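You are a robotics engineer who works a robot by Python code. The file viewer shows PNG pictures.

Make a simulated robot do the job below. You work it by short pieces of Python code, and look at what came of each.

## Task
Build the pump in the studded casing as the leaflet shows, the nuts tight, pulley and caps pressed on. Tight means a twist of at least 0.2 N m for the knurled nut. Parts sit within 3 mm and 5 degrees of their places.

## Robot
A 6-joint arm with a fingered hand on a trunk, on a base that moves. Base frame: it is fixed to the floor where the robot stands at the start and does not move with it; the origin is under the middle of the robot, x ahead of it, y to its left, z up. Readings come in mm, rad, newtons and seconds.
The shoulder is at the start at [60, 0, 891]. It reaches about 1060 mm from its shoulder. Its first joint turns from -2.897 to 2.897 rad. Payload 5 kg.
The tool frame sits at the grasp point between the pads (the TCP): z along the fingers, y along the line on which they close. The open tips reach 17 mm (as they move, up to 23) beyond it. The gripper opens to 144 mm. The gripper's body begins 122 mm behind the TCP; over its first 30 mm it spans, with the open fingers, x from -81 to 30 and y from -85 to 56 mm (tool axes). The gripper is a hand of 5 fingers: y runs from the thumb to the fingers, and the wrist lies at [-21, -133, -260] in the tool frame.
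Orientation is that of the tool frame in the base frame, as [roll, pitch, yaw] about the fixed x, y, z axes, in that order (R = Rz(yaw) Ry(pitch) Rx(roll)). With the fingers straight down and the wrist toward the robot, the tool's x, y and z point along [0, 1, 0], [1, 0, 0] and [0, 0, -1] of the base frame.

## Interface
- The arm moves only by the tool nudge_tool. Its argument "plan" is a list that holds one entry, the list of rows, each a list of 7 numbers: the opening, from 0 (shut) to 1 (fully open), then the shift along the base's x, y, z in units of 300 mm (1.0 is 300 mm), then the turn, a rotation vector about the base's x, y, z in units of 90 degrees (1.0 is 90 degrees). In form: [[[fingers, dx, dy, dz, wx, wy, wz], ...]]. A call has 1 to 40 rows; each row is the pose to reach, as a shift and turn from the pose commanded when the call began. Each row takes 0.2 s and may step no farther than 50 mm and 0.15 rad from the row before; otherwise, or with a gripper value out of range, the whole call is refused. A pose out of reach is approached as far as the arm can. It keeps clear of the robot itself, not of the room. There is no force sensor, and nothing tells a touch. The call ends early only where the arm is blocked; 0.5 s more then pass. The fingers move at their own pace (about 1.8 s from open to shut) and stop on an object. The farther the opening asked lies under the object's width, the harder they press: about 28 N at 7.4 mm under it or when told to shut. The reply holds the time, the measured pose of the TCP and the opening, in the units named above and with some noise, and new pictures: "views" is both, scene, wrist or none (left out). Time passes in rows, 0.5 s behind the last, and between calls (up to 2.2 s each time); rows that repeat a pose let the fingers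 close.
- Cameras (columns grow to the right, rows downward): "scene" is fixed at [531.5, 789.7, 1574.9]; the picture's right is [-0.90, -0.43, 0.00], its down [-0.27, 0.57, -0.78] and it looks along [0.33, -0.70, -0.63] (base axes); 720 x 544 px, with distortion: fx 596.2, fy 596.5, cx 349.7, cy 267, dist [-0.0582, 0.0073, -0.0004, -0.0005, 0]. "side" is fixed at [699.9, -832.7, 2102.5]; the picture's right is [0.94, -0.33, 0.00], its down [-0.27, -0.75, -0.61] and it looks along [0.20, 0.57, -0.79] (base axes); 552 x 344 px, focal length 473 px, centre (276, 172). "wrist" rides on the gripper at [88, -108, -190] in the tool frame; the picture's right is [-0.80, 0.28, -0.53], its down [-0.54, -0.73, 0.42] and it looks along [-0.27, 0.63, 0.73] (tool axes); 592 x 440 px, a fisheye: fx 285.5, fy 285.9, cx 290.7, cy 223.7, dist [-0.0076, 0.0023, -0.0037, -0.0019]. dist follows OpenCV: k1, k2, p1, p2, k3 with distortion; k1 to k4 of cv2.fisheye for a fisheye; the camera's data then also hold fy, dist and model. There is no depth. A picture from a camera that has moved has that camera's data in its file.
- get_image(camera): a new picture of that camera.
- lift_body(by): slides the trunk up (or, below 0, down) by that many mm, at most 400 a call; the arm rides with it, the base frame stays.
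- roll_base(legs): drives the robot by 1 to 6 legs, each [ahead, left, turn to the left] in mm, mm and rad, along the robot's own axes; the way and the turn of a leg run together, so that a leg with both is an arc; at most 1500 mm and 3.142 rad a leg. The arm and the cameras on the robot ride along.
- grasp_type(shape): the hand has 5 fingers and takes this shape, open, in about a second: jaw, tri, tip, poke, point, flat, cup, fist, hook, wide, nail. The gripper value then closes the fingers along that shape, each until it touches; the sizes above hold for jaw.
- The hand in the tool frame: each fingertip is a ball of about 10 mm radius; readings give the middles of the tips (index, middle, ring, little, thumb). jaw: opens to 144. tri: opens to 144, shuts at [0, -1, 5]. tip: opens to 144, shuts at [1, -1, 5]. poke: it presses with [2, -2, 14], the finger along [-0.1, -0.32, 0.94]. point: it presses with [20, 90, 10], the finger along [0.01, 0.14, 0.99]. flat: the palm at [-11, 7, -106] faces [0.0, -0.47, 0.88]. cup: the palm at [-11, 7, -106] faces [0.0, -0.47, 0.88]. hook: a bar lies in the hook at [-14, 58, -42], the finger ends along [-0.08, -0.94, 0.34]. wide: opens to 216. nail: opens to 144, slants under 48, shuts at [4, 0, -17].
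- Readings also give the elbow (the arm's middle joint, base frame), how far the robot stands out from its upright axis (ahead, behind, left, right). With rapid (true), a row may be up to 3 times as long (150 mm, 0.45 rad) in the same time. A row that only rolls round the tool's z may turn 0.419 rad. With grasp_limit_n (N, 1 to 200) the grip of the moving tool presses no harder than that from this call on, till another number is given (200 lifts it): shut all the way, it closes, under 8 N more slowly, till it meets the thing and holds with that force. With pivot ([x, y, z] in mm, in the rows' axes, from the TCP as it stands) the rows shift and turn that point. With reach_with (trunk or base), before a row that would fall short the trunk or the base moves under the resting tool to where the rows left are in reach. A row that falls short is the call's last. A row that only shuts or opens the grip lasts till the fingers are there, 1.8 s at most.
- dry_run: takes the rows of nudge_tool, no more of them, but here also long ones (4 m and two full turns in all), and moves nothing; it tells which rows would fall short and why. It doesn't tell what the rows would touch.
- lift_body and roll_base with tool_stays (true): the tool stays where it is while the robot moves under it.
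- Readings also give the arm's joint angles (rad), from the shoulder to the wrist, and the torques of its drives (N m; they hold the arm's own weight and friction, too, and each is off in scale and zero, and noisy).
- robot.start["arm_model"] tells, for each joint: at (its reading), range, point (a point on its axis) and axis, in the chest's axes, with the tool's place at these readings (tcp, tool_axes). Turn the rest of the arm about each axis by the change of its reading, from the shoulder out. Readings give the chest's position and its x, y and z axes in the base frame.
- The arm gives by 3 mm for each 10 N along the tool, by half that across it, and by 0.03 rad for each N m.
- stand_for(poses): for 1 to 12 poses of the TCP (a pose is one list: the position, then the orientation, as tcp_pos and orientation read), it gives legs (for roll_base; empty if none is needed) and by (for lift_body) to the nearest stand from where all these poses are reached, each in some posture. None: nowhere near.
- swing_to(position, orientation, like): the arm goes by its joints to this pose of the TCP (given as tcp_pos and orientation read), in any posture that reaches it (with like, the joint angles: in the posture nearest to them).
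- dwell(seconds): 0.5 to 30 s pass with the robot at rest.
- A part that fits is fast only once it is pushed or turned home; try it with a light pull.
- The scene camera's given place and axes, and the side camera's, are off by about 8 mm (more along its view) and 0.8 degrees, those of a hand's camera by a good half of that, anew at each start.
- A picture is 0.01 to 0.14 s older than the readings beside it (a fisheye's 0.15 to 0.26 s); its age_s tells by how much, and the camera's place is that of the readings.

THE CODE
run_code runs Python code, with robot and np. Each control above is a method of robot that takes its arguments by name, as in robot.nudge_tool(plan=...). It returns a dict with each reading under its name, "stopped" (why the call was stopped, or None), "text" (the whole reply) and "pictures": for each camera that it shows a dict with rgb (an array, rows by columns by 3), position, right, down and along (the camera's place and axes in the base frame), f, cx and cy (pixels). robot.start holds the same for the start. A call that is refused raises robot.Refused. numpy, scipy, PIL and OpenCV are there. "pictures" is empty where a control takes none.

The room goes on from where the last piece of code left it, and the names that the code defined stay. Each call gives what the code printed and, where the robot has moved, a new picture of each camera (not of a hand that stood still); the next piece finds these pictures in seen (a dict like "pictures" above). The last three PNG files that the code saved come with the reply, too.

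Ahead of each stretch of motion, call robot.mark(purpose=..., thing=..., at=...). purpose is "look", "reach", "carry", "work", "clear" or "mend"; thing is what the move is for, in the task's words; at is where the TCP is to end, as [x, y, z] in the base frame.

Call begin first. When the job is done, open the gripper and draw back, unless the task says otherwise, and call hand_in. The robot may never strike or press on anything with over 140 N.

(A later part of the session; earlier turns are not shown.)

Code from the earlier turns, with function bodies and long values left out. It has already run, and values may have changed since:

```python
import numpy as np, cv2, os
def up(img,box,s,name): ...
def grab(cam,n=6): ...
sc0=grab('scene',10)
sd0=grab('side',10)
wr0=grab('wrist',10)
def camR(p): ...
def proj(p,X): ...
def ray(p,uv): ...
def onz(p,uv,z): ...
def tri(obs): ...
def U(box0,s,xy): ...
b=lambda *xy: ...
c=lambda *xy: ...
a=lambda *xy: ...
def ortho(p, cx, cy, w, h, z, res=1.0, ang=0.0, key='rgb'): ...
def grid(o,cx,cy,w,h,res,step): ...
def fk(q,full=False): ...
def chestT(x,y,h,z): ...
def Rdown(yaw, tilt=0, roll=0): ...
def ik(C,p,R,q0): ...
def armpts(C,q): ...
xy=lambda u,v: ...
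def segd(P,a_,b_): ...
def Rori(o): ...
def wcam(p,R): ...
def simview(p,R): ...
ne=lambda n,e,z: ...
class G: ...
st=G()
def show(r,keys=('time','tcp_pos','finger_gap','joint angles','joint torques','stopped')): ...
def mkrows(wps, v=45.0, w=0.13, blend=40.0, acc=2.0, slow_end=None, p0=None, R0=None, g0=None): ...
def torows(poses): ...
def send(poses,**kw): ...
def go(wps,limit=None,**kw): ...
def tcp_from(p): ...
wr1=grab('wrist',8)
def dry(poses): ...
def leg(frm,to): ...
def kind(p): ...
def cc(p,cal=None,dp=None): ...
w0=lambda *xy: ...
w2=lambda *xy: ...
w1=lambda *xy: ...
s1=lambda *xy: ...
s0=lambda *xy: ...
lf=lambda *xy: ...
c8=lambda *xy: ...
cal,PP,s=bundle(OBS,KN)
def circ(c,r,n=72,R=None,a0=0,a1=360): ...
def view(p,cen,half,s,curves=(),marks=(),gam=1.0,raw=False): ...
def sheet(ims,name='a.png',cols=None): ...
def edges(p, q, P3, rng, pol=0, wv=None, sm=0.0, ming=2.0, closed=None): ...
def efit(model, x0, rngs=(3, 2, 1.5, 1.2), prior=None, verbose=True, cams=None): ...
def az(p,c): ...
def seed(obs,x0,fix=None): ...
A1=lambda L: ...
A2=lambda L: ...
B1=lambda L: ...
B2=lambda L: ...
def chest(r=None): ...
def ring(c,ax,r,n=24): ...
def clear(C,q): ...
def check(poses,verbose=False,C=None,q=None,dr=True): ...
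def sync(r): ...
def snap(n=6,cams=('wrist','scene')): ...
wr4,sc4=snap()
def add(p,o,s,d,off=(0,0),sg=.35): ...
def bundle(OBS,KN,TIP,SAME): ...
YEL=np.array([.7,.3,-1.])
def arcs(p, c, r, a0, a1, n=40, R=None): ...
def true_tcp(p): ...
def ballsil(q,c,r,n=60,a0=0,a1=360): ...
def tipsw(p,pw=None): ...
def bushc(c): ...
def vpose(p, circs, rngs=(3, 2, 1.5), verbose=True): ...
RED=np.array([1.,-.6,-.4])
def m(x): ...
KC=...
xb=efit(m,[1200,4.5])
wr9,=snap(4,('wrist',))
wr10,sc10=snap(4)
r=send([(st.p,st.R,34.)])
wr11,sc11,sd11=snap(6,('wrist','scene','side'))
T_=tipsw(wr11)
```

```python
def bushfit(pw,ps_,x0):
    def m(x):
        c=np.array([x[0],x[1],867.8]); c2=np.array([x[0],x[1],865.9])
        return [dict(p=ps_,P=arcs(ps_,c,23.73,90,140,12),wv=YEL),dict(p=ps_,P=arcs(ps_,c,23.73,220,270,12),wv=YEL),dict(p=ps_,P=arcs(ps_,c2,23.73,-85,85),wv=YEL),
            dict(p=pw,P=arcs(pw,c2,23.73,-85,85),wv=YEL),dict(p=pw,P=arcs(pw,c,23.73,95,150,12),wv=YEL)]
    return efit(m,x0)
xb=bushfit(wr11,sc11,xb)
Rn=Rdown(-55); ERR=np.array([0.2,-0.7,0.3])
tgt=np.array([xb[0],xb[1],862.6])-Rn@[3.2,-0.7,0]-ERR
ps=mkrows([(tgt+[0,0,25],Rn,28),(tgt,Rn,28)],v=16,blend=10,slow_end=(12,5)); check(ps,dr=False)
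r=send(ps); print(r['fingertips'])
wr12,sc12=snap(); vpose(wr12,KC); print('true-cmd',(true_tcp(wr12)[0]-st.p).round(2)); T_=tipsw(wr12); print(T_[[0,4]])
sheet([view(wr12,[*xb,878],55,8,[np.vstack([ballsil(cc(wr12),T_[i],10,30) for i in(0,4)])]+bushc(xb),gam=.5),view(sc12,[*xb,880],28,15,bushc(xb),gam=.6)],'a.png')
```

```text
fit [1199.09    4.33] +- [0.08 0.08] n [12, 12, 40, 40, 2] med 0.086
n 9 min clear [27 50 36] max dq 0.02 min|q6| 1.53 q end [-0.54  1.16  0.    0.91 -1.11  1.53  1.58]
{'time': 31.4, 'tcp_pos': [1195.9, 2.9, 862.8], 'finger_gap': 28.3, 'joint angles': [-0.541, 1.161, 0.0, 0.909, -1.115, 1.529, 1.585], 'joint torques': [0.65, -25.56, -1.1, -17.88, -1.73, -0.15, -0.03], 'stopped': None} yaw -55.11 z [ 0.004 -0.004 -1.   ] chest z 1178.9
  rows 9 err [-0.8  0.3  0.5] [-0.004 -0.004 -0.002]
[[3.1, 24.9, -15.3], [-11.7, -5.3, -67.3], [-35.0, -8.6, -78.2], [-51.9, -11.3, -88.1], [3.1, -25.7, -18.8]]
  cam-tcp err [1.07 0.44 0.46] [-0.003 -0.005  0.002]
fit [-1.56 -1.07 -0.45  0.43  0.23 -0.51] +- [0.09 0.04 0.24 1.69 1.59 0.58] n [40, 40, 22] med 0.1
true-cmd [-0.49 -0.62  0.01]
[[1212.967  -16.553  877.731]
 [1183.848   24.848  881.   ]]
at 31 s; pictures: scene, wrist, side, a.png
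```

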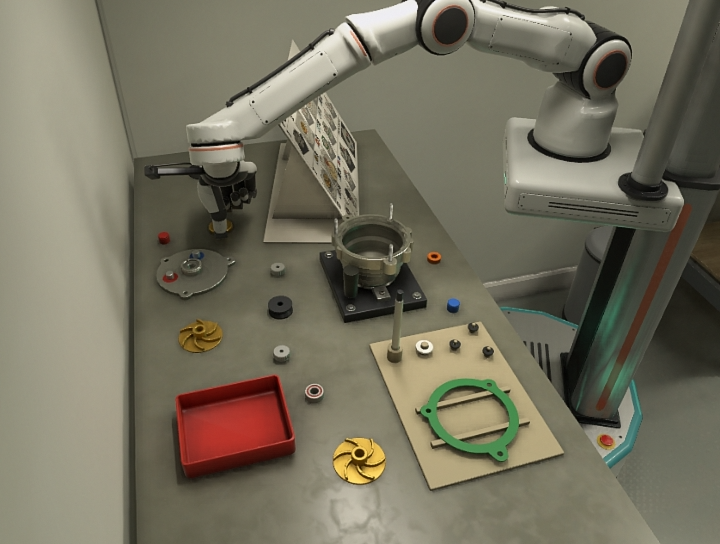

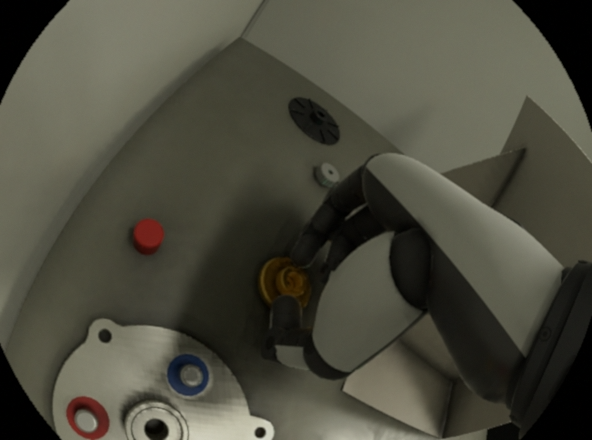

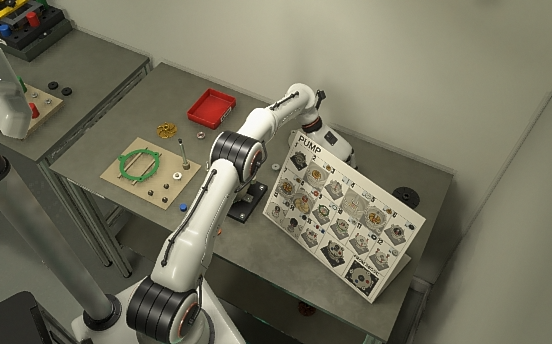

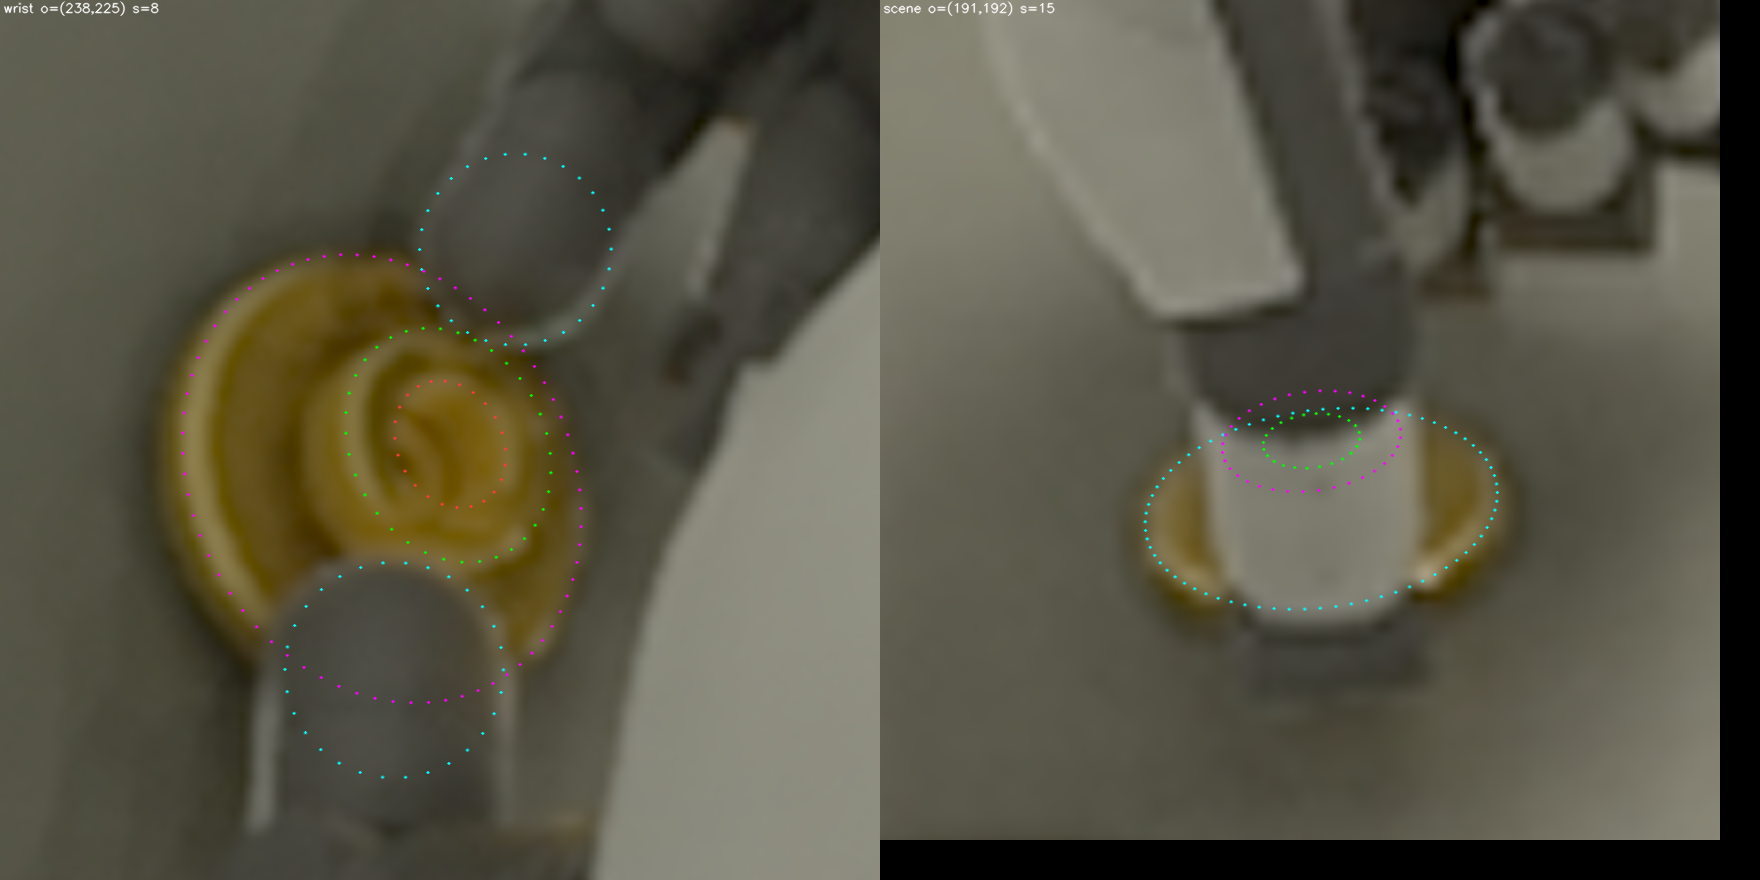

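```python
r=send([(st.p+[0,0,-1.3],st.R,28),(st.p+[0,0,-2.6],st.R,28)]); print(r['fingertips'])
wr13,=snap(6,('wrist',)); vpose(wr13,KC); print('true-cmd',(true_tcp(wr13)[0]-st.p).round(2)); T_=tipsw(wr13); print(T_[[0,4]])
sheet([view(wr13,[*xb,878],55,8,[np.vstack([ballsil(cc(wr13),T_[i],10,30) for i in(0,4)])]+bushc(xb),gam=.5)],'a.png')
```

```text
{'time': 32.2, 'tcp_pos': [1197.8, 1.3, 861.7], 'finger_gap': 28.6, 'joint angles': [-0.541, 1.164, 0.0, 0.904, -1.117, 1.529, 1.587], 'joint torques': [-1.94, -23.81, -1.25, -16.91, -1.22, -0.27, -0.01], 'stopped': None} yaw -55.05 z [ 0.009 -0.002 -1.   ] chest z 1179.0
  rows 2 err [ 1.1 -1.3  2. ] [-0.002 -0.009 -0.001]
[[2.4, 23.9, -16.0], [-11.7, -5.3, -67.3], [-35.0, -8.6, -78.2], [-51.9, -11.3, -88.1], [3.1, -25.7, -18.8]]
  cam-tcp err [ 0.83 -0.07  4.12] [-0.003 -0.008  0.001]
fit [-0.64 -0.95 -2.17  1.39  1.24  1.01] +- [0.09 0.04 0.32 2.37 2.09 0.6 ] n [40, 40, 22] med 0.101
true-cmd [ 0.2  -1.02  1.95]
[[1212.472  -16.531  877.794]
 [1184.493   24.448  880.329]]
at 32 s; pictures: scene, wrist, side, a.png
```

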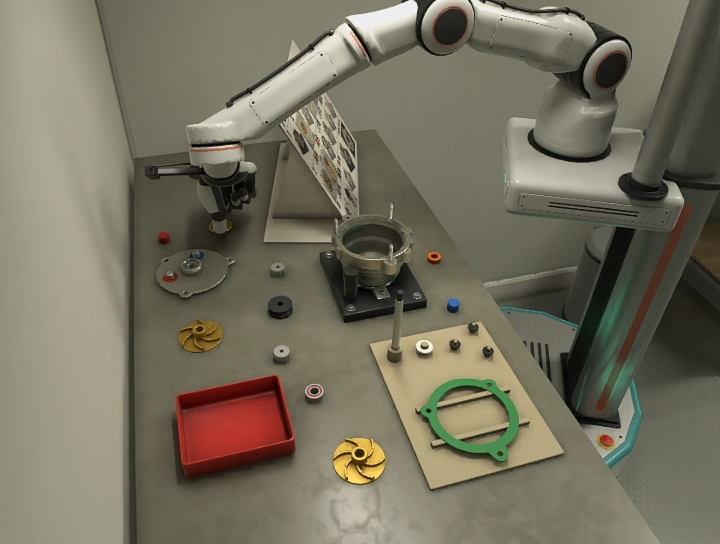

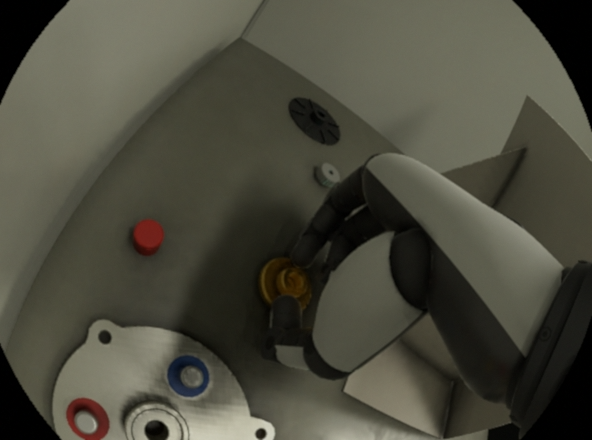

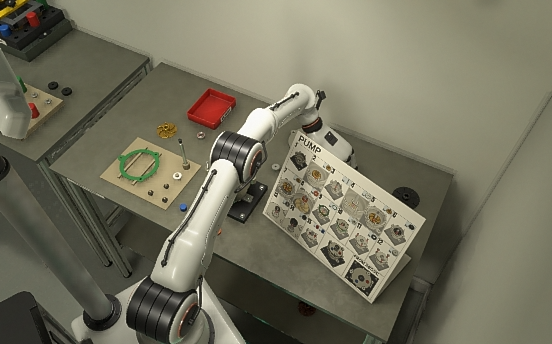

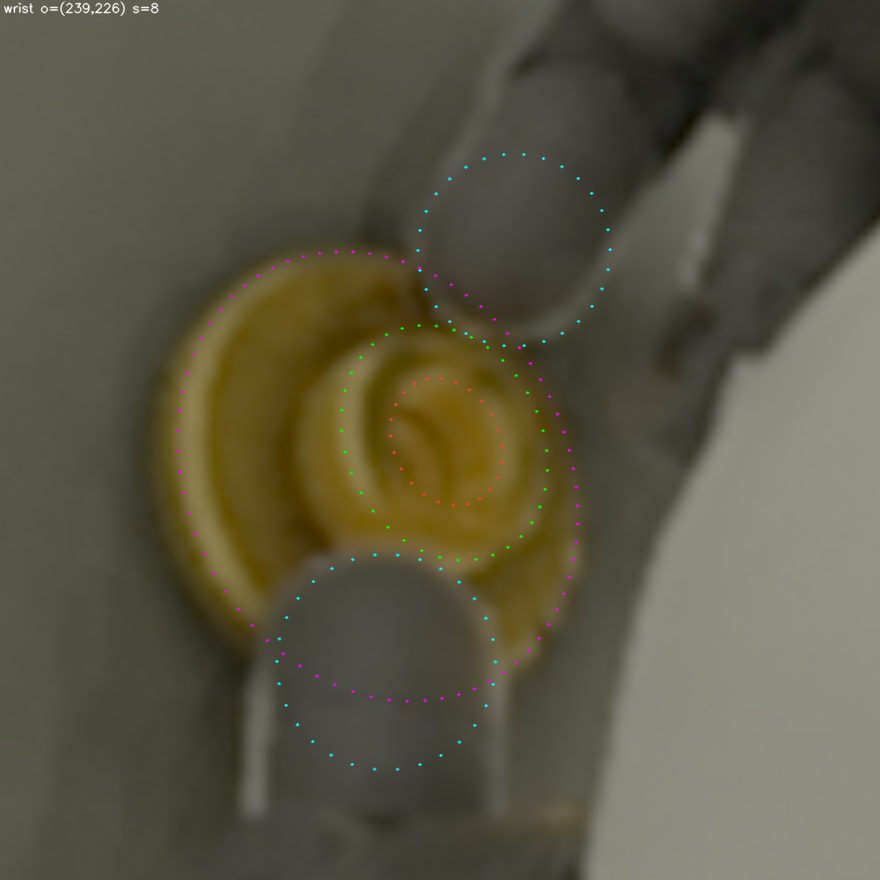

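```python
r=send([(st.p,st.R,0.)],grasp_limit_n=5); print(r['fingertips'])
wr14,=snap(4,('wrist',)); vpose(wr14,KC); print('true-cmd',(true_tcp(wr14)[0]-st.p).round(2)); T1=tipsw(wr14); print(T1[[0,4]])
robot.mark(purpose='carry',thing='bronze bush',at=[850,23,945])
r=go([(st.p+[0,0,12],None,None)],v=5,acc=1); print(r['fingertips'])
wr15,sc15=snap(4); vpose(wr15,KC); T_=tipsw(wr15); print(T_[[0,4]])
sheet([view(wr14,[*xb,878],50,6,[np.vstack([ballsil(cc(wr14),T1[i],10,30) for i in(0,4)])]+bushc(xb),gam=.5),view(wr15,[*xb,888],50,6,[np.vstack([ballsil(cc(wr15),T_[i],10,30) for i in(0,4)])]+bushc(xb),gam=.5),view(sc15,[*xb,885],25,12,bushc(xb),gam=.6)],'a.png')
```

```text
{'time': 33.5, 'tcp_pos': [1197.8, 1.5, 859.9], 'finger_gap': 20.3, 'joint angles': [-0.541, 1.166, 0.0, 0.902, -1.117, 1.529, 1.587], 'joint torques': [-1.2, -24.41, -1.43, -17.43, -1.1, 0.04, -0.11], 'stopped': None} yaw -55.17 z [ 0.007 -0.003 -1.   ] chest z 1178.9
  rows 1 err [ 1.1 -1.1  0.2] [-0.003 -0.007 -0.003]
[[3.8, 18.9, -17.0], [-12.0, -6.2, -76.7], [-35.0, -9.7, -86.0], [-50.7, -9.7, -94.9], [2.6, -21.1, -18.2]]
  cam-tcp err [ 1.17 -0.55  1.15] [-0.002 -0.007  0.004]
fit [-0.49  0.06 -0.16  2.59  0.55 -1.24] +- [0.09 0.04 0.35 2.73 1.68 0.61] n [40, 40, 22] med 0.1
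true-cmd [ 0.69 -0.5   1.  ]
[[1211.225  -11.153  877.784]
 [1187.218   20.87   878.837]]
{'time': 34.8, 'tcp_pos': [1199.0, 3.1, 871.9], 'finger_gap': 14.7, 'joint angles': [-0.541, 1.147, 0.0, 0.911, -1.117, 1.541, 1.573], 'joint torques': [-0.08, -25.7, -0.83, -18.47, -1.89, 0.02, 0.02], 'stopped': None} yaw -55.05 z [ 0.004 -0.001 -1.   ] chest z 1178.9
  rows 4 err [2.3 0.5 0.2] [-0.001 -0.004 -0.001]
[[4.5, 16.3, -16.8], [-12.2, -4.0, -78.9], [-35.9, -7.6, -89.5], [-52.1, -9.2, -96.6], [2.6, -17.4, -18.3]]
  cam-tcp err [1.74 1.17 0.72] [-0.002 -0.005  0.003]
fit [-1.39 -1.66 -0.44  1.26  0.14 -0.99] +- [0.08 0.04 0.24 1.77 1.32 0.5 ] n [40, 40, 22] med 0.083
[[1210.005   -8.599  888.839]
 [1189.055   17.873  890.225]]
at 35 s; pictures: scene, wrist, side, a.png
```

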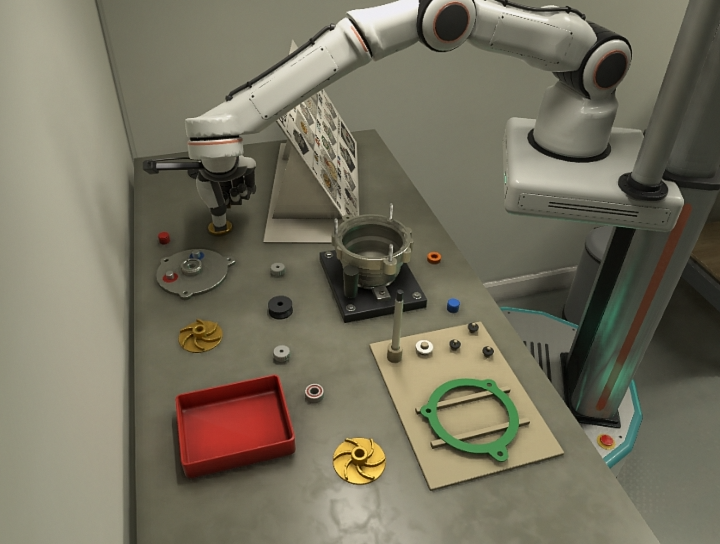

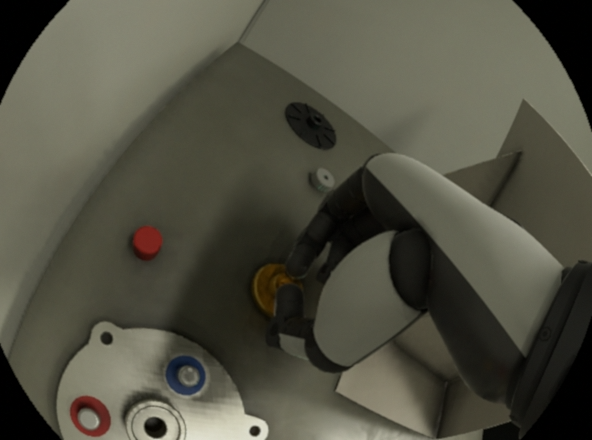

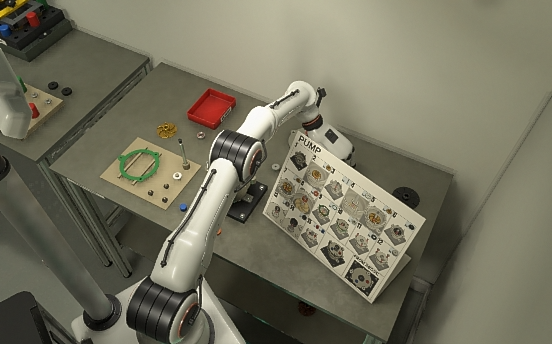

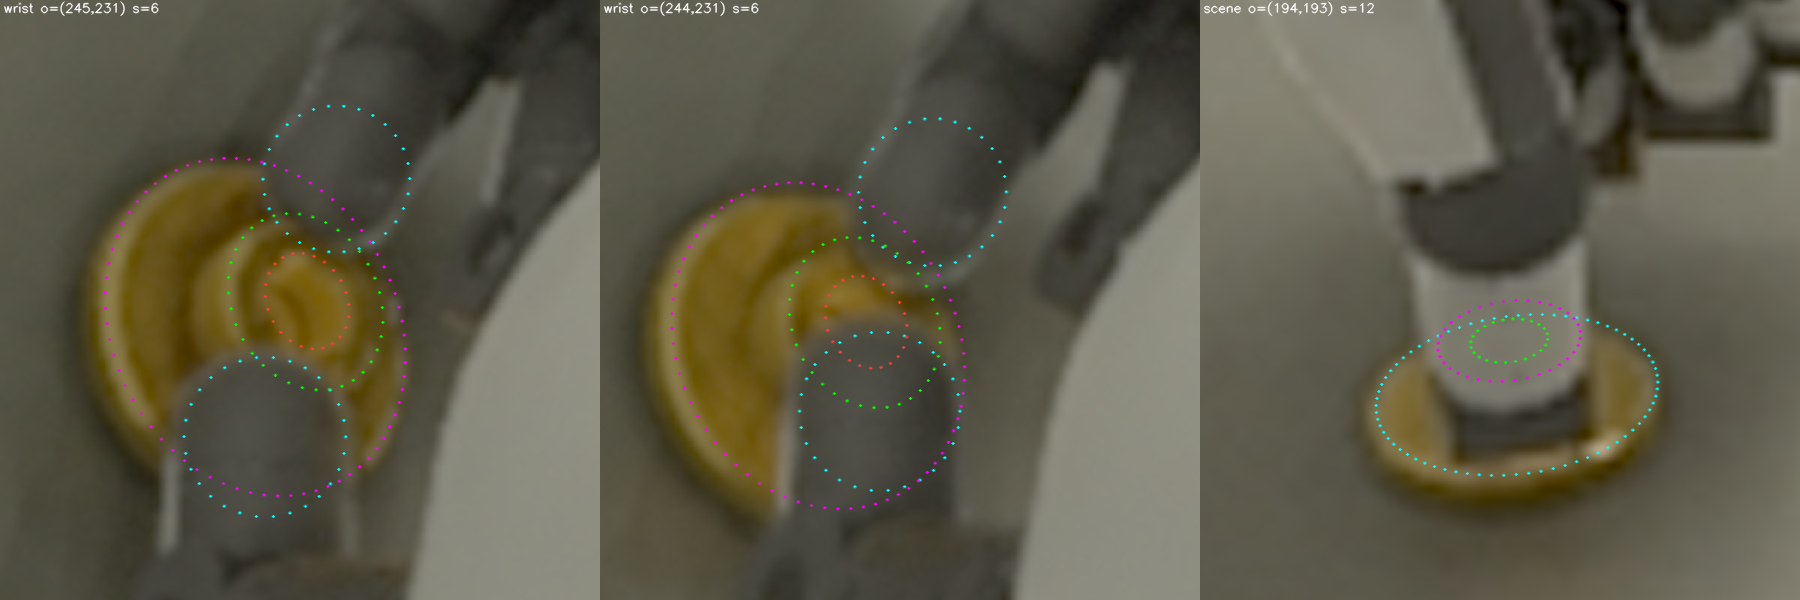

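```python
# table height from the foot of the red cap and the diffuser; flange top and bottom of the bush
def m(x):
    return [dict(p=p,P=arcs(p,[1273.08,91.4,x[0]],10.49,-60,60,20),wv=RED) for p in(wr4,wr11,wr12,wr15,sc0)]
efit(m,[861])
def m(x):
    return [dict(p=p,P=arcs(p,[x[0],x[1],x[2]],x[3],100,260,20)) for p in(wr4,wr11,wr12,wr15,sc0,sd0)]+[dict(p=p,P=arcs(p,[x[0],x[1],x[4]],x[3],-70,70,20)) for p in(wr4,wr11,wr12,wr15,sc0)]
efit(m,[1368,-175,863,44,861])
def prof(c,L):
    return [circ([c[0],c[1],z],r,int(r*4)) for r,z in L]
L=[(24,869.5),(24,865),(12,869.5),(12,878.8)]
sheet([view(wr11,[*xb,870],30,14,prof(xb,L),gam=.5),view(sc11,[*xb,870],15,28,prof(xb,L),gam=.6),view(wr0,PP['bush'],12,35,prof([1199.1,1.5],L),gam=.6),view(wr1,PP['bush'],12,35,prof([1199.1,1.5],L),gam=.6)],'a.png',2)
```

```text
fit [862.7] +- [0.17] n [11, 9, 20, 20, 20] med 0.107
fit [1368.37 -175.51  863.69   43.35  860.92] +- [0.25 0.44 0.37 0.21 0.36] n [20, 20, 20, 20, 20, 20, 20, 20, 20, 20, 20] med 0.132
at 35 s; pictures: a.png
```

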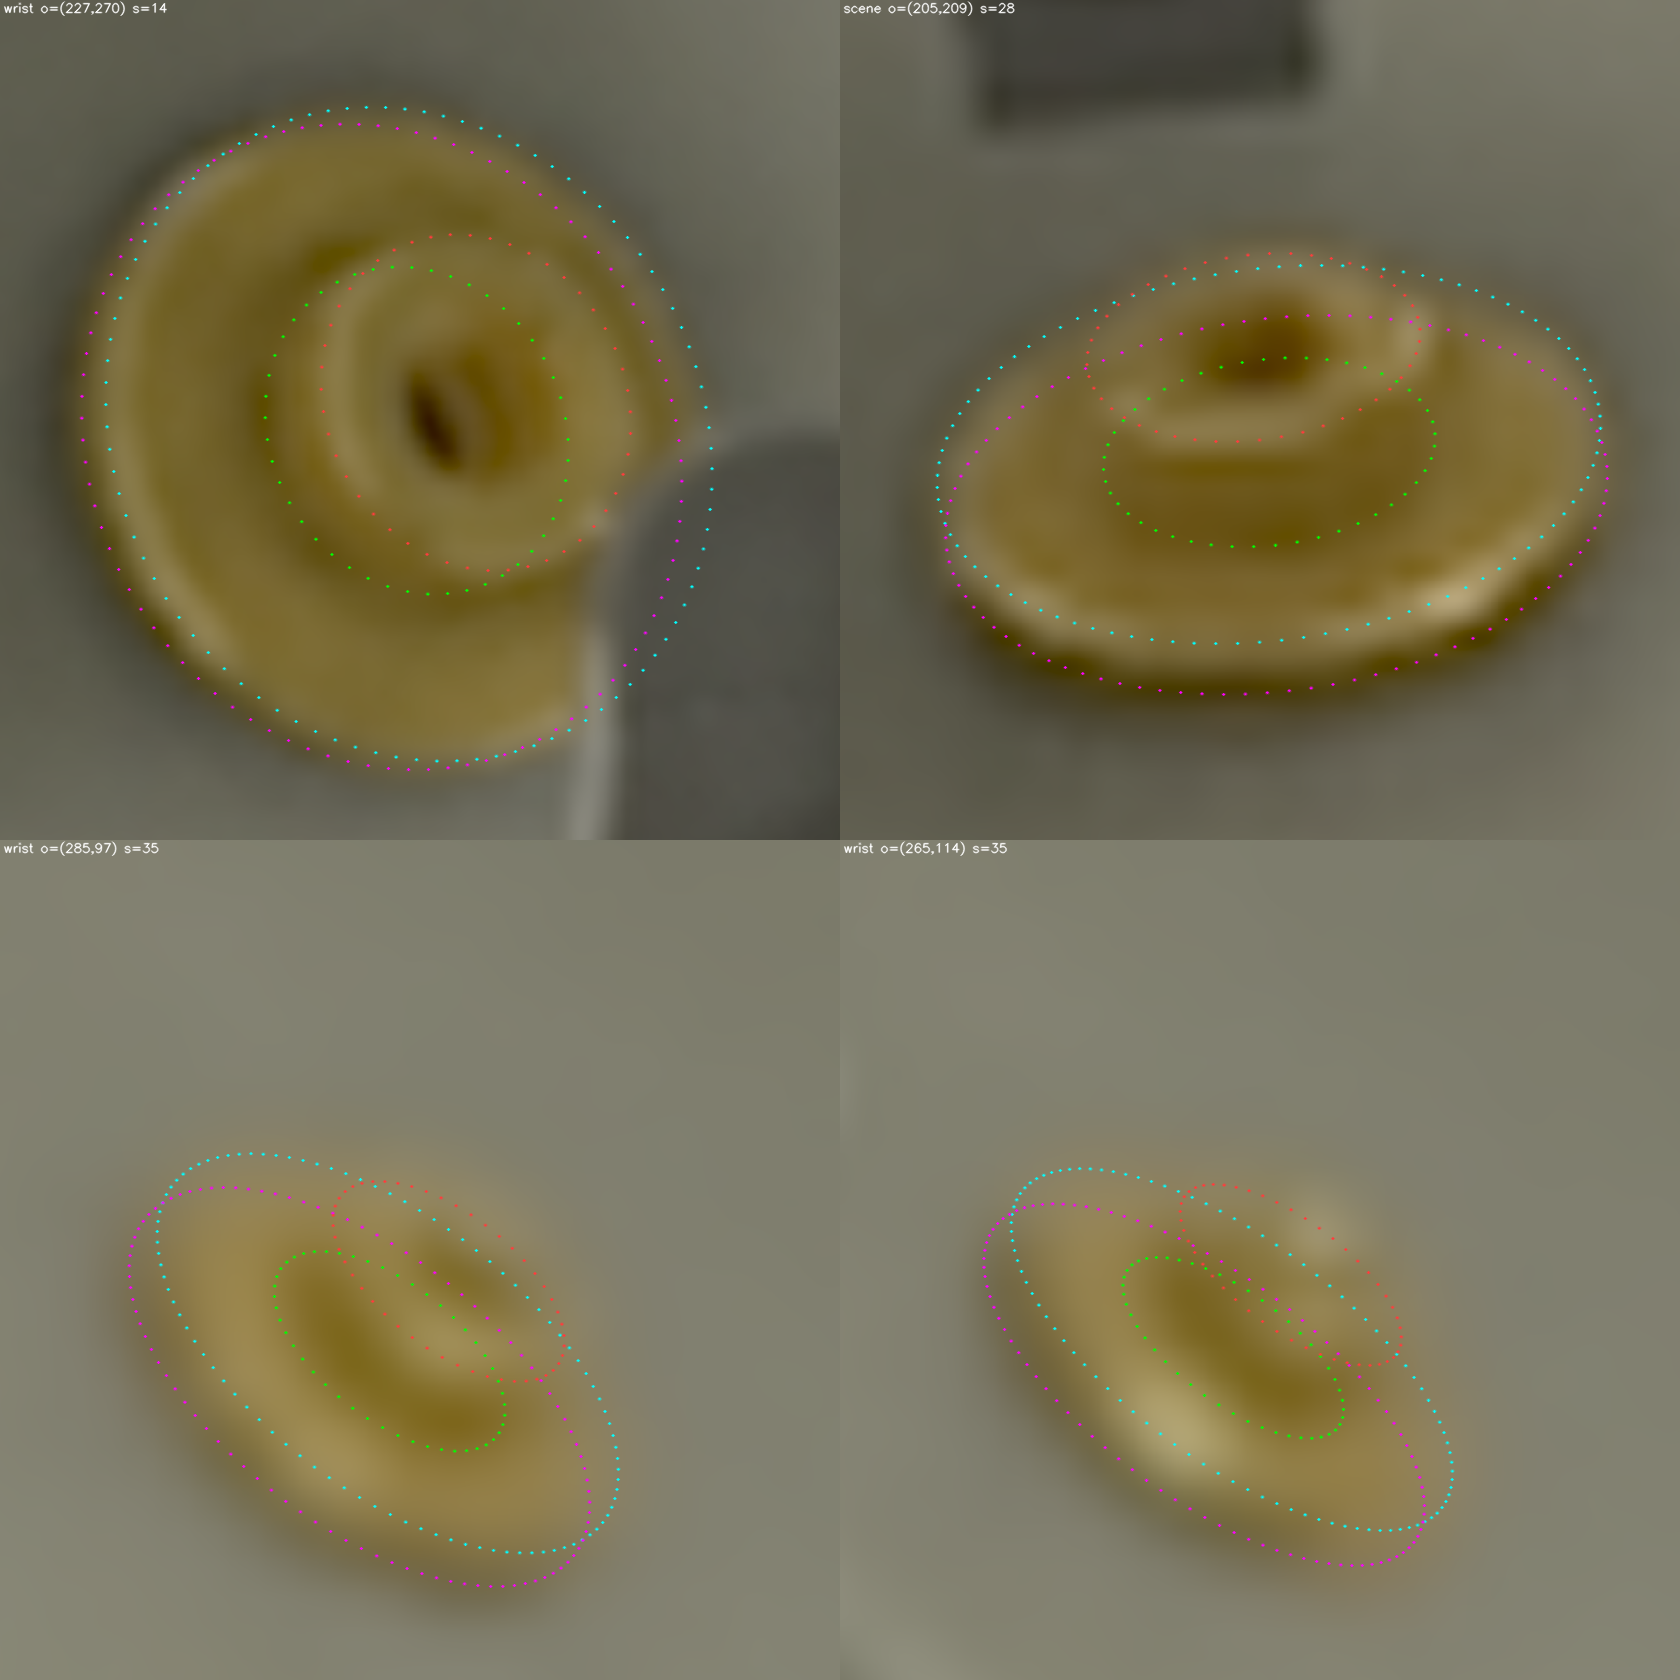

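```python
r=robot.dwell(seconds=1.0); show(r); print(r['fingertips']); 
wr16,sc16=snap(8); vpose(wr16,KC); T_=tipsw(wr16); print(T_[[0,4]])
sheet([view(wr16,[*xb,884],45,10,gam=.45),view(sc16,[*xb,885],25,18,gam=.55)],'a.png')
```

```text
{'time': 36.3, 'tcp_pos': [1199.0, 2.8, 872.3], 'finger_gap': 0.1, 'joint angles': [-0.541, 1.145, 0.0, 0.911, -1.117, 1.541, 1.573], 'joint torques': [-0.96, -24.97, -1.23, -17.95, -1.59, -0.11, -0.08], 'stopped': None} yaw -55.05 z [ 0.005  0.    -1.   ] chest z 1178.9
[[6.2, 6.7, -15.8], [-11.6, -5.0, -75.3], [-35.0, -10.0, -85.9], [-50.0, -10.1, -94.8], [3.5, -10.1, -17.8]]
  cam-tcp err [1.42 1.12 0.62] [-0.002 -0.005  0.003]
fit [-1.35 -1.77 -0.24  0.5  -0.16 -0.81] +- [0.06 0.03 0.17 1.17 1.11 0.41] n [40, 40, 22] med 0.07
[[1205.593    0.085  887.928]
 [1193.709   12.275  889.853]]
at 36 s; pictures: scene, wrist, side, a.png
```

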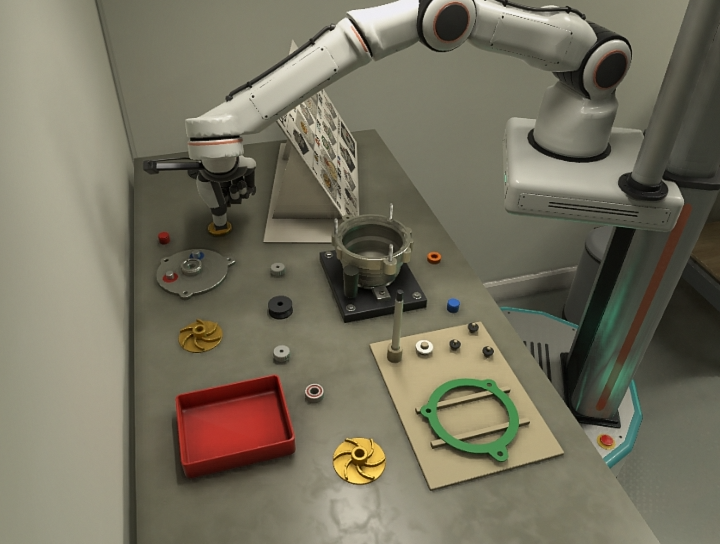

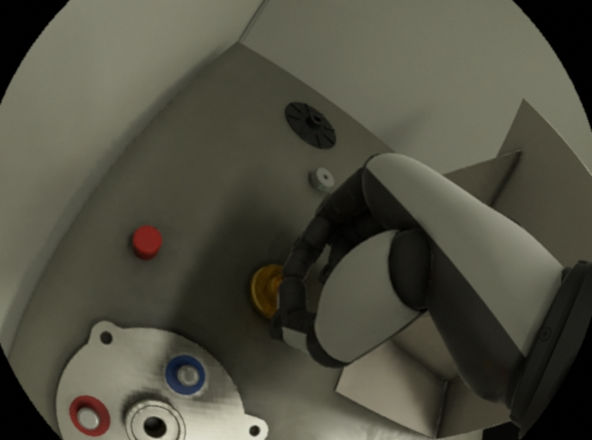

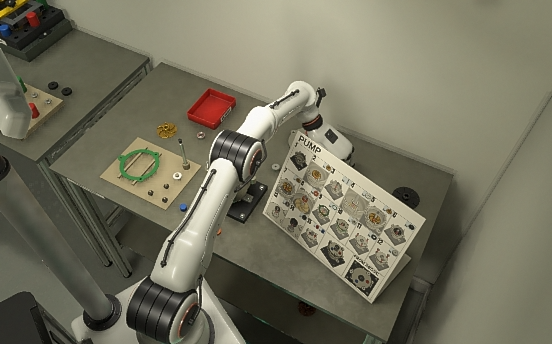

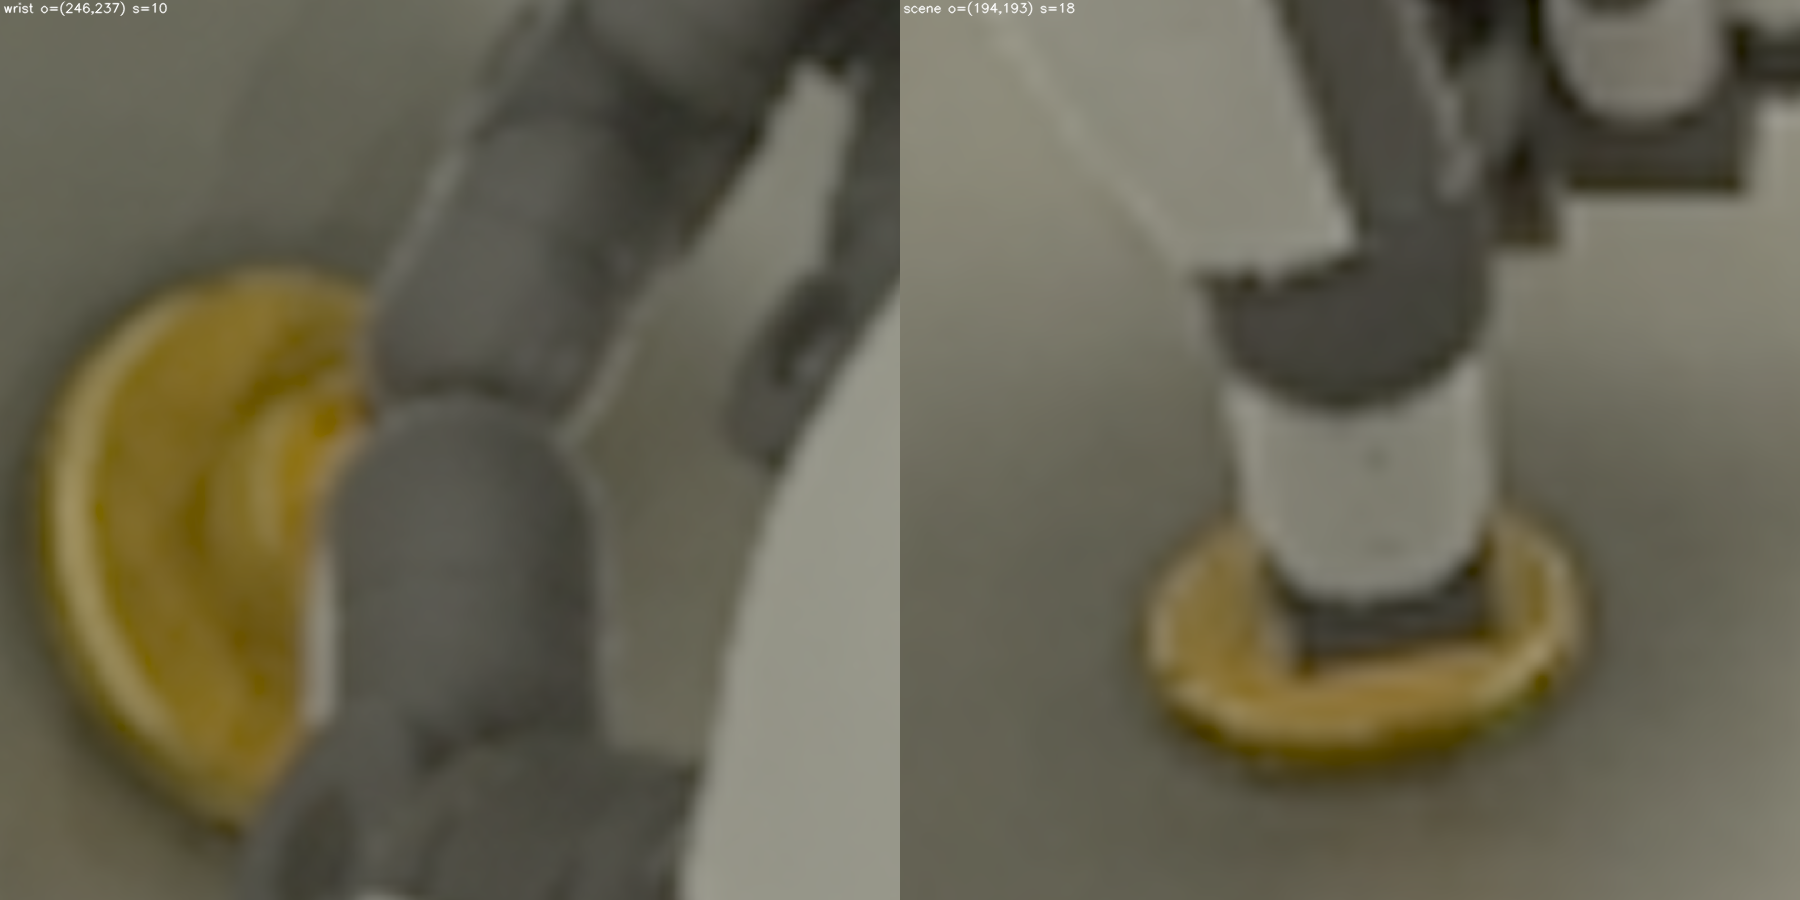

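```python
robot.mark(purpose='mend',thing='bronze bush',at=[1195,5,862])
r=send([(st.p+[0,0,3],st.R,3),(st.p+[0,0,3],st.R,27),(st.p+[0,0,3],st.R,27)],grasp_limit_n=12); print(r['fingertips'])
wr17,sc17=snap(8); vpose(wr17,KC); T_=tipsw(wr17); print(T_[[0,4]], 'true-cmd',(true_tcp(wr17)[0]-st.p).round(2))
def bushfit2(pw,ps_,x0):
    def m(x):
        c=np.array([x[0],x[1],867.8]); c2=np.array([x[0],x[1],865.9])
        return [dict(p=ps_,P=arcs(ps_,c2,23.73,40,100,16),wv=YEL),dict(p=ps_,P=arcs(ps_,c2,23.73,-100,-45,16),wv=YEL),dict(p=pw,P=arcs(pw,c2,23.73,-85,15),wv=YEL)]
    return efit(m,x0,(4,3,2,1.5))
xb=bushfit2(wr17,sc17,[1197,9])
sheet([view(wr17,[*xb,878],45,10,[np.vstack([ballsil(cc(wr17),T_[i],r_,30) for i,r_ in((0,8.5),(4,9.6))])]+prof(xb,L),gam=.45),view(sc17,[*xb,880],25,18,prof(xb,L),gam=.55)],'a.png')
```

```text
{'time': 37.6, 'tcp_pos': [1199.0, 2.0, 873.7], 'finger_gap': 27.4, 'joint angles': [-0.539, 1.143, 0.0, 0.911, -1.119, 1.545, 1.569], 'joint torques': [0.17, -25.47, -1.11, -18.21, -1.91, -0.06, -0.04], 'stopped': None} yaw -55.05 z [ 0.005 -0.002 -1.   ] chest z 1178.9
  rows 3 err [ 2.3 -0.6 -1. ] [-0.002 -0.005 -0.001]
[[2.7, 24.6, -15.9], [-11.7, -6.1, -67.1], [-35.0, -10.1, -79.3], [-51.4, -12.3, -88.5], [2.3, -24.9, -17.0]]
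  cam-tcp err [ 0.94  0.62 -0.79] [-0.002 -0.004  0.003]
fit [-0.64 -1.29  0.13  2.1  -0.22 -0.93] +- [0.09 0.05 0.3  2.28 1.47 0.56] n [40, 40, 22] med 0.091
[[1213.267  -16.611  890.01 ]
 [1184.455   23.645  890.989]] true-cmd [ 0.3  -0.67 -0.66]
fit [1198.03    9.  ] +- [0.12 0.11] n [16, 16, 40] med 0.106
at 38 s; pictures: scene, wrist, side, a.png
```

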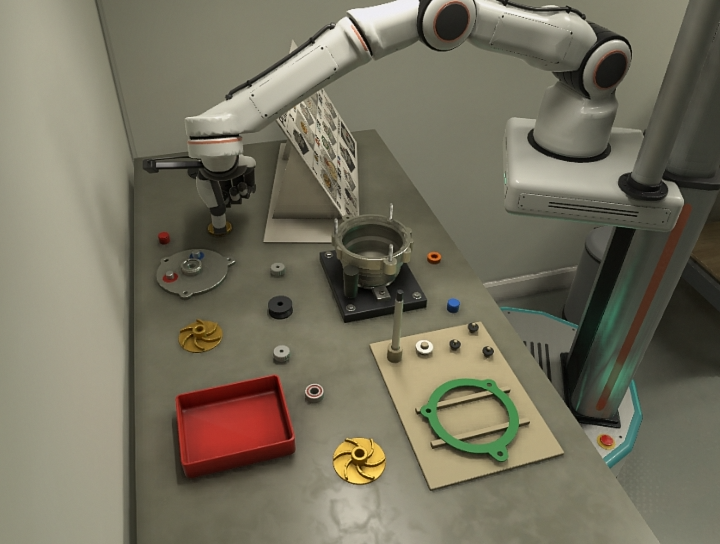

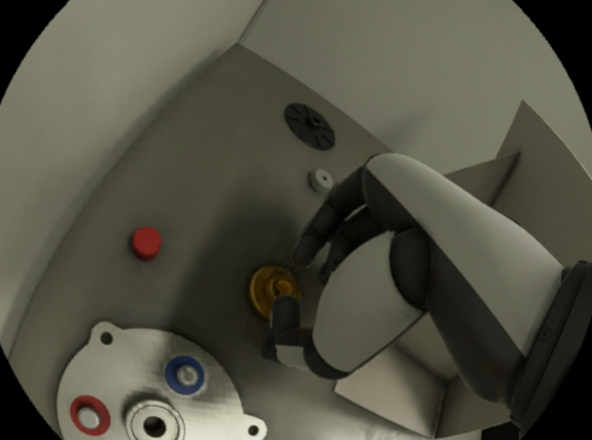

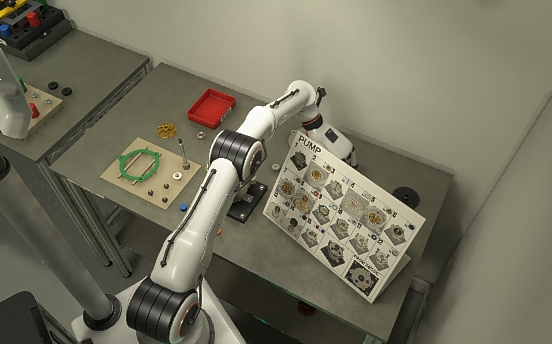

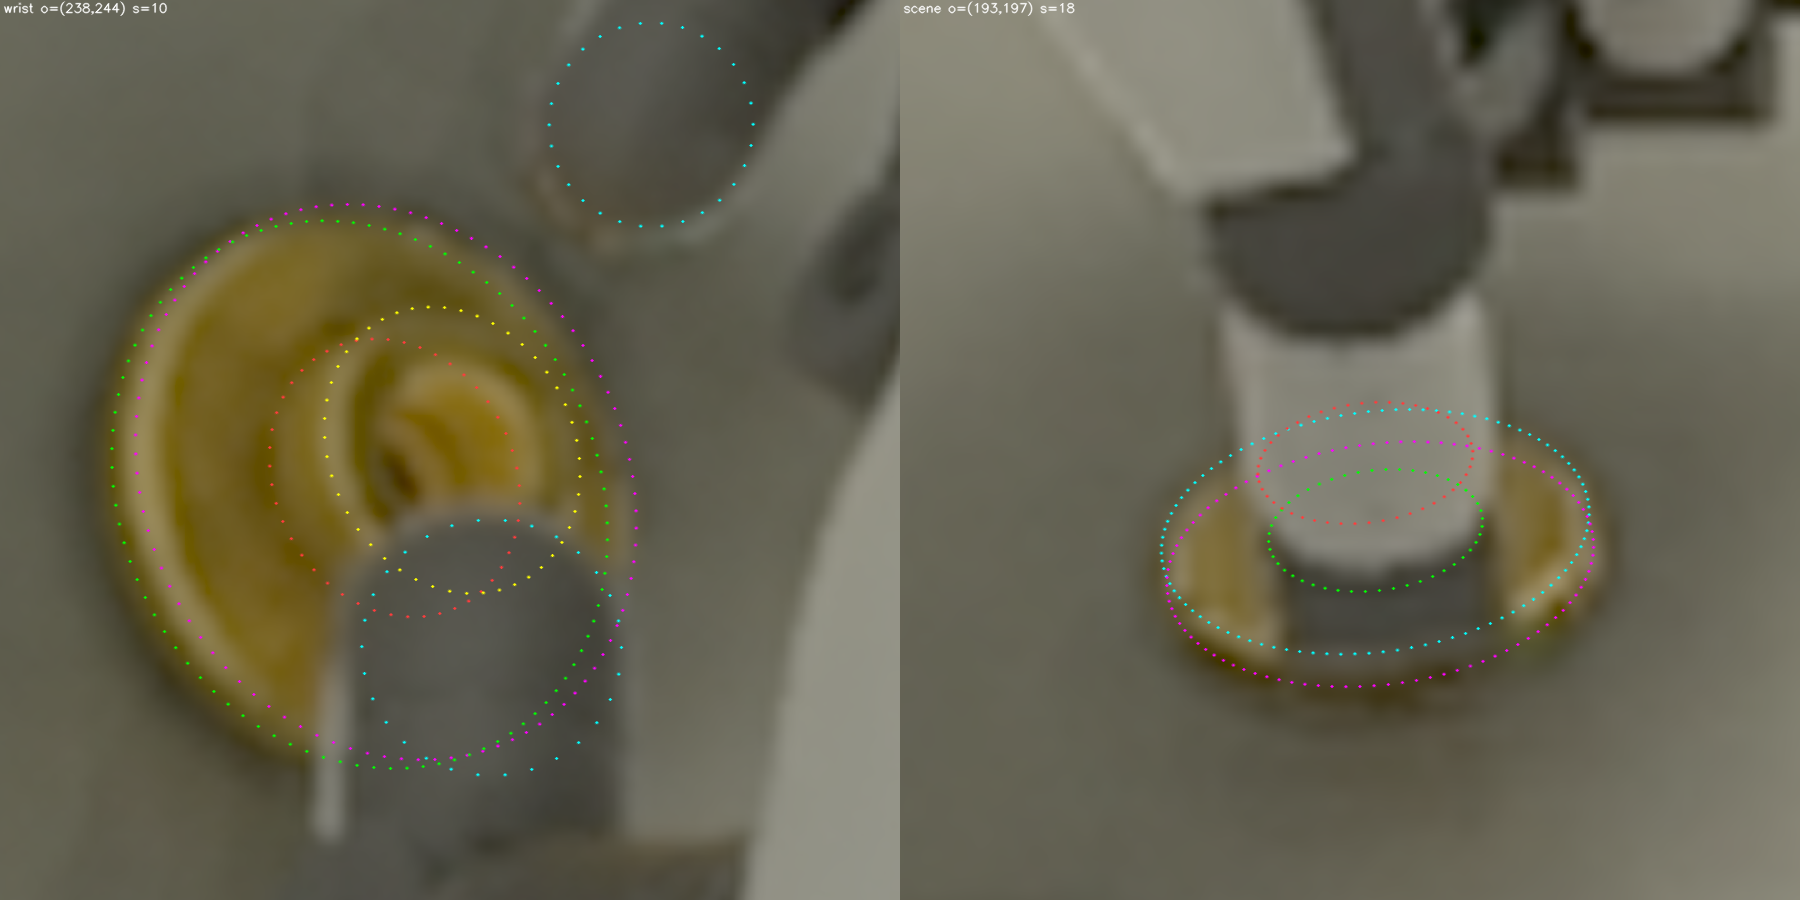

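```python
ERR=np.array([0.3,-0.7,0.2])
tgt=np.array([xb[0],xb[1],860.8])-Rn@[3.0,-0.9,0]-ERR
ps=mkrows([(np.r_[tgt[:2],st.p[2]-1],Rn,27),(tgt,Rn,27)],v=4,blend=2,acc=1)
r=send(ps); print(r['fingertips'])
r=send([(st.p,st.R,0.)]*3,grasp_limit_n=12); print(r['fingertips'])
wr18,=snap(4,('wrist',)); vpose(wr18,KC); print('true-cmd',(true_tcp(wr18)[0]-st.p).round(2)); T1=tipsw(wr18); print(T1[[0,4]])
r=send([(st.p+[0,0,2],st.R,0.),(st.p+[0,0,4],st.R,0.)]); print(r['fingertips'])
wr19,sc19=snap(4); vpose(wr19,KC); T_=tipsw(wr19); print(T_[[0,4]])
bs=lambda p,T:[np.vstack([ballsil(cc(p),T[i],r_,30) for i,r_ in((0,8.5),(4,9.6))])]
sheet([view(wr18,[*xb,878],40,7.5,bs(wr18,T1)+prof(xb,L),gam=.5),view(wr19,[*xb,878],40,7.5,bs(wr19,T_)+prof(xb,L),gam=.5),view(sc19,[*xb,878],25,12,prof(xb,L),gam=.6)],'a.png')
```

```text
{'time': 39.1, 'tcp_pos': [1195.8, 7.5, 862.8], 'finger_gap': 27.9, 'joint angles': [-0.546, 1.175, 0.0, 0.883, -1.119, 1.545, 1.576], 'joint torques': [0.27, -25.33, -0.98, -17.93, -1.78, -0.12, 0.08], 'stopped': None} yaw -55.05 z [ 0.006 -0.003 -1.   ] chest z 1179.0
  rows 6 err [0.  0.3 2.2] [-0.003 -0.006 -0.001]
[[2.7, 24.6, -15.9], [-11.7, -6.1, -67.1], [-35.0, -10.1, -79.3], [-51.4, -12.3, -88.5], [2.3, -24.9, -17.0]]
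{'time': 40.8, 'tcp_pos': [1196.0, 7.3, 862.6], 'finger_gap': 17.3, 'joint angles': [-0.546, 1.175, 0.0, 0.883, -1.117, 1.545, 1.574], 'joint torques': [-0.91, -24.66, -0.85, -16.75, -1.45, -0.08, -0.03], 'stopped': None} yaw -55.05 z [ 0.004 -0.001 -1.   ] chest z 1178.9
  rows 3 err [0.2 0.1 2. ] [-0.001 -0.004 -0.001]
[[3.5, 18.1, -16.7], [-12.1, -5.0, -81.2], [-35.1, -9.6, -91.0], [-52.1, -8.8, -99.9], [3.3, -19.5, -18.8]]
  cam-tcp err [0.89 0.76 2.78] [-0.001 -0.005  0.004]
fit [-0.61 -1.21 -1.24  0.56  0.16 -1.71] +- [0.09 0.04 0.23 1.63 1.47 0.56] n [40, 40, 22] med 0.092
true-cmd [ 0.27 -0.45  1.53]
[[1209.25    -5.988  878.906]
 [1187.456   24.661  880.877]]
{'time': 41.6, 'tcp_pos': [1197.6, 8.3, 865.0], 'finger_gap': 16.8, 'joint angles': [-0.546, 1.171, 0.0, 0.883, -1.119, 1.55, 1.569], 'joint torques': [-0.1, -26.68, -1.08, -19.11, -2.06, -0.07, -0.03], 'stopped': None} yaw -54.99 z [ 0.002 -0.002 -1.   ] chest z 1178.9
  rows 2 err [1.8 1.1 0.4] [-0.002 -0.002  0.   ]
[[3.5, 18.1, -16.7], [-11.8, -3.1, -83.2], [-35.5, -6.0, -92.9], [-53.5, -7.4, -99.1], [3.3, -19.5, -18.8]]
  cam-tcp err [0.13 1.44 1.76] [-0.003 -0.004  0.001]
fit [-0.34 -1.48 -3.49  0.83  0.9   0.79] +- [0.07 0.03 0.23 1.7  1.61 0.51] n [40, 40, 22] med 0.088
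[[1208.794   -5.569  879.64 ]
 [1187.003   25.082  881.609]]
at 42 s; pictures: scene, wrist, side, a.png
```

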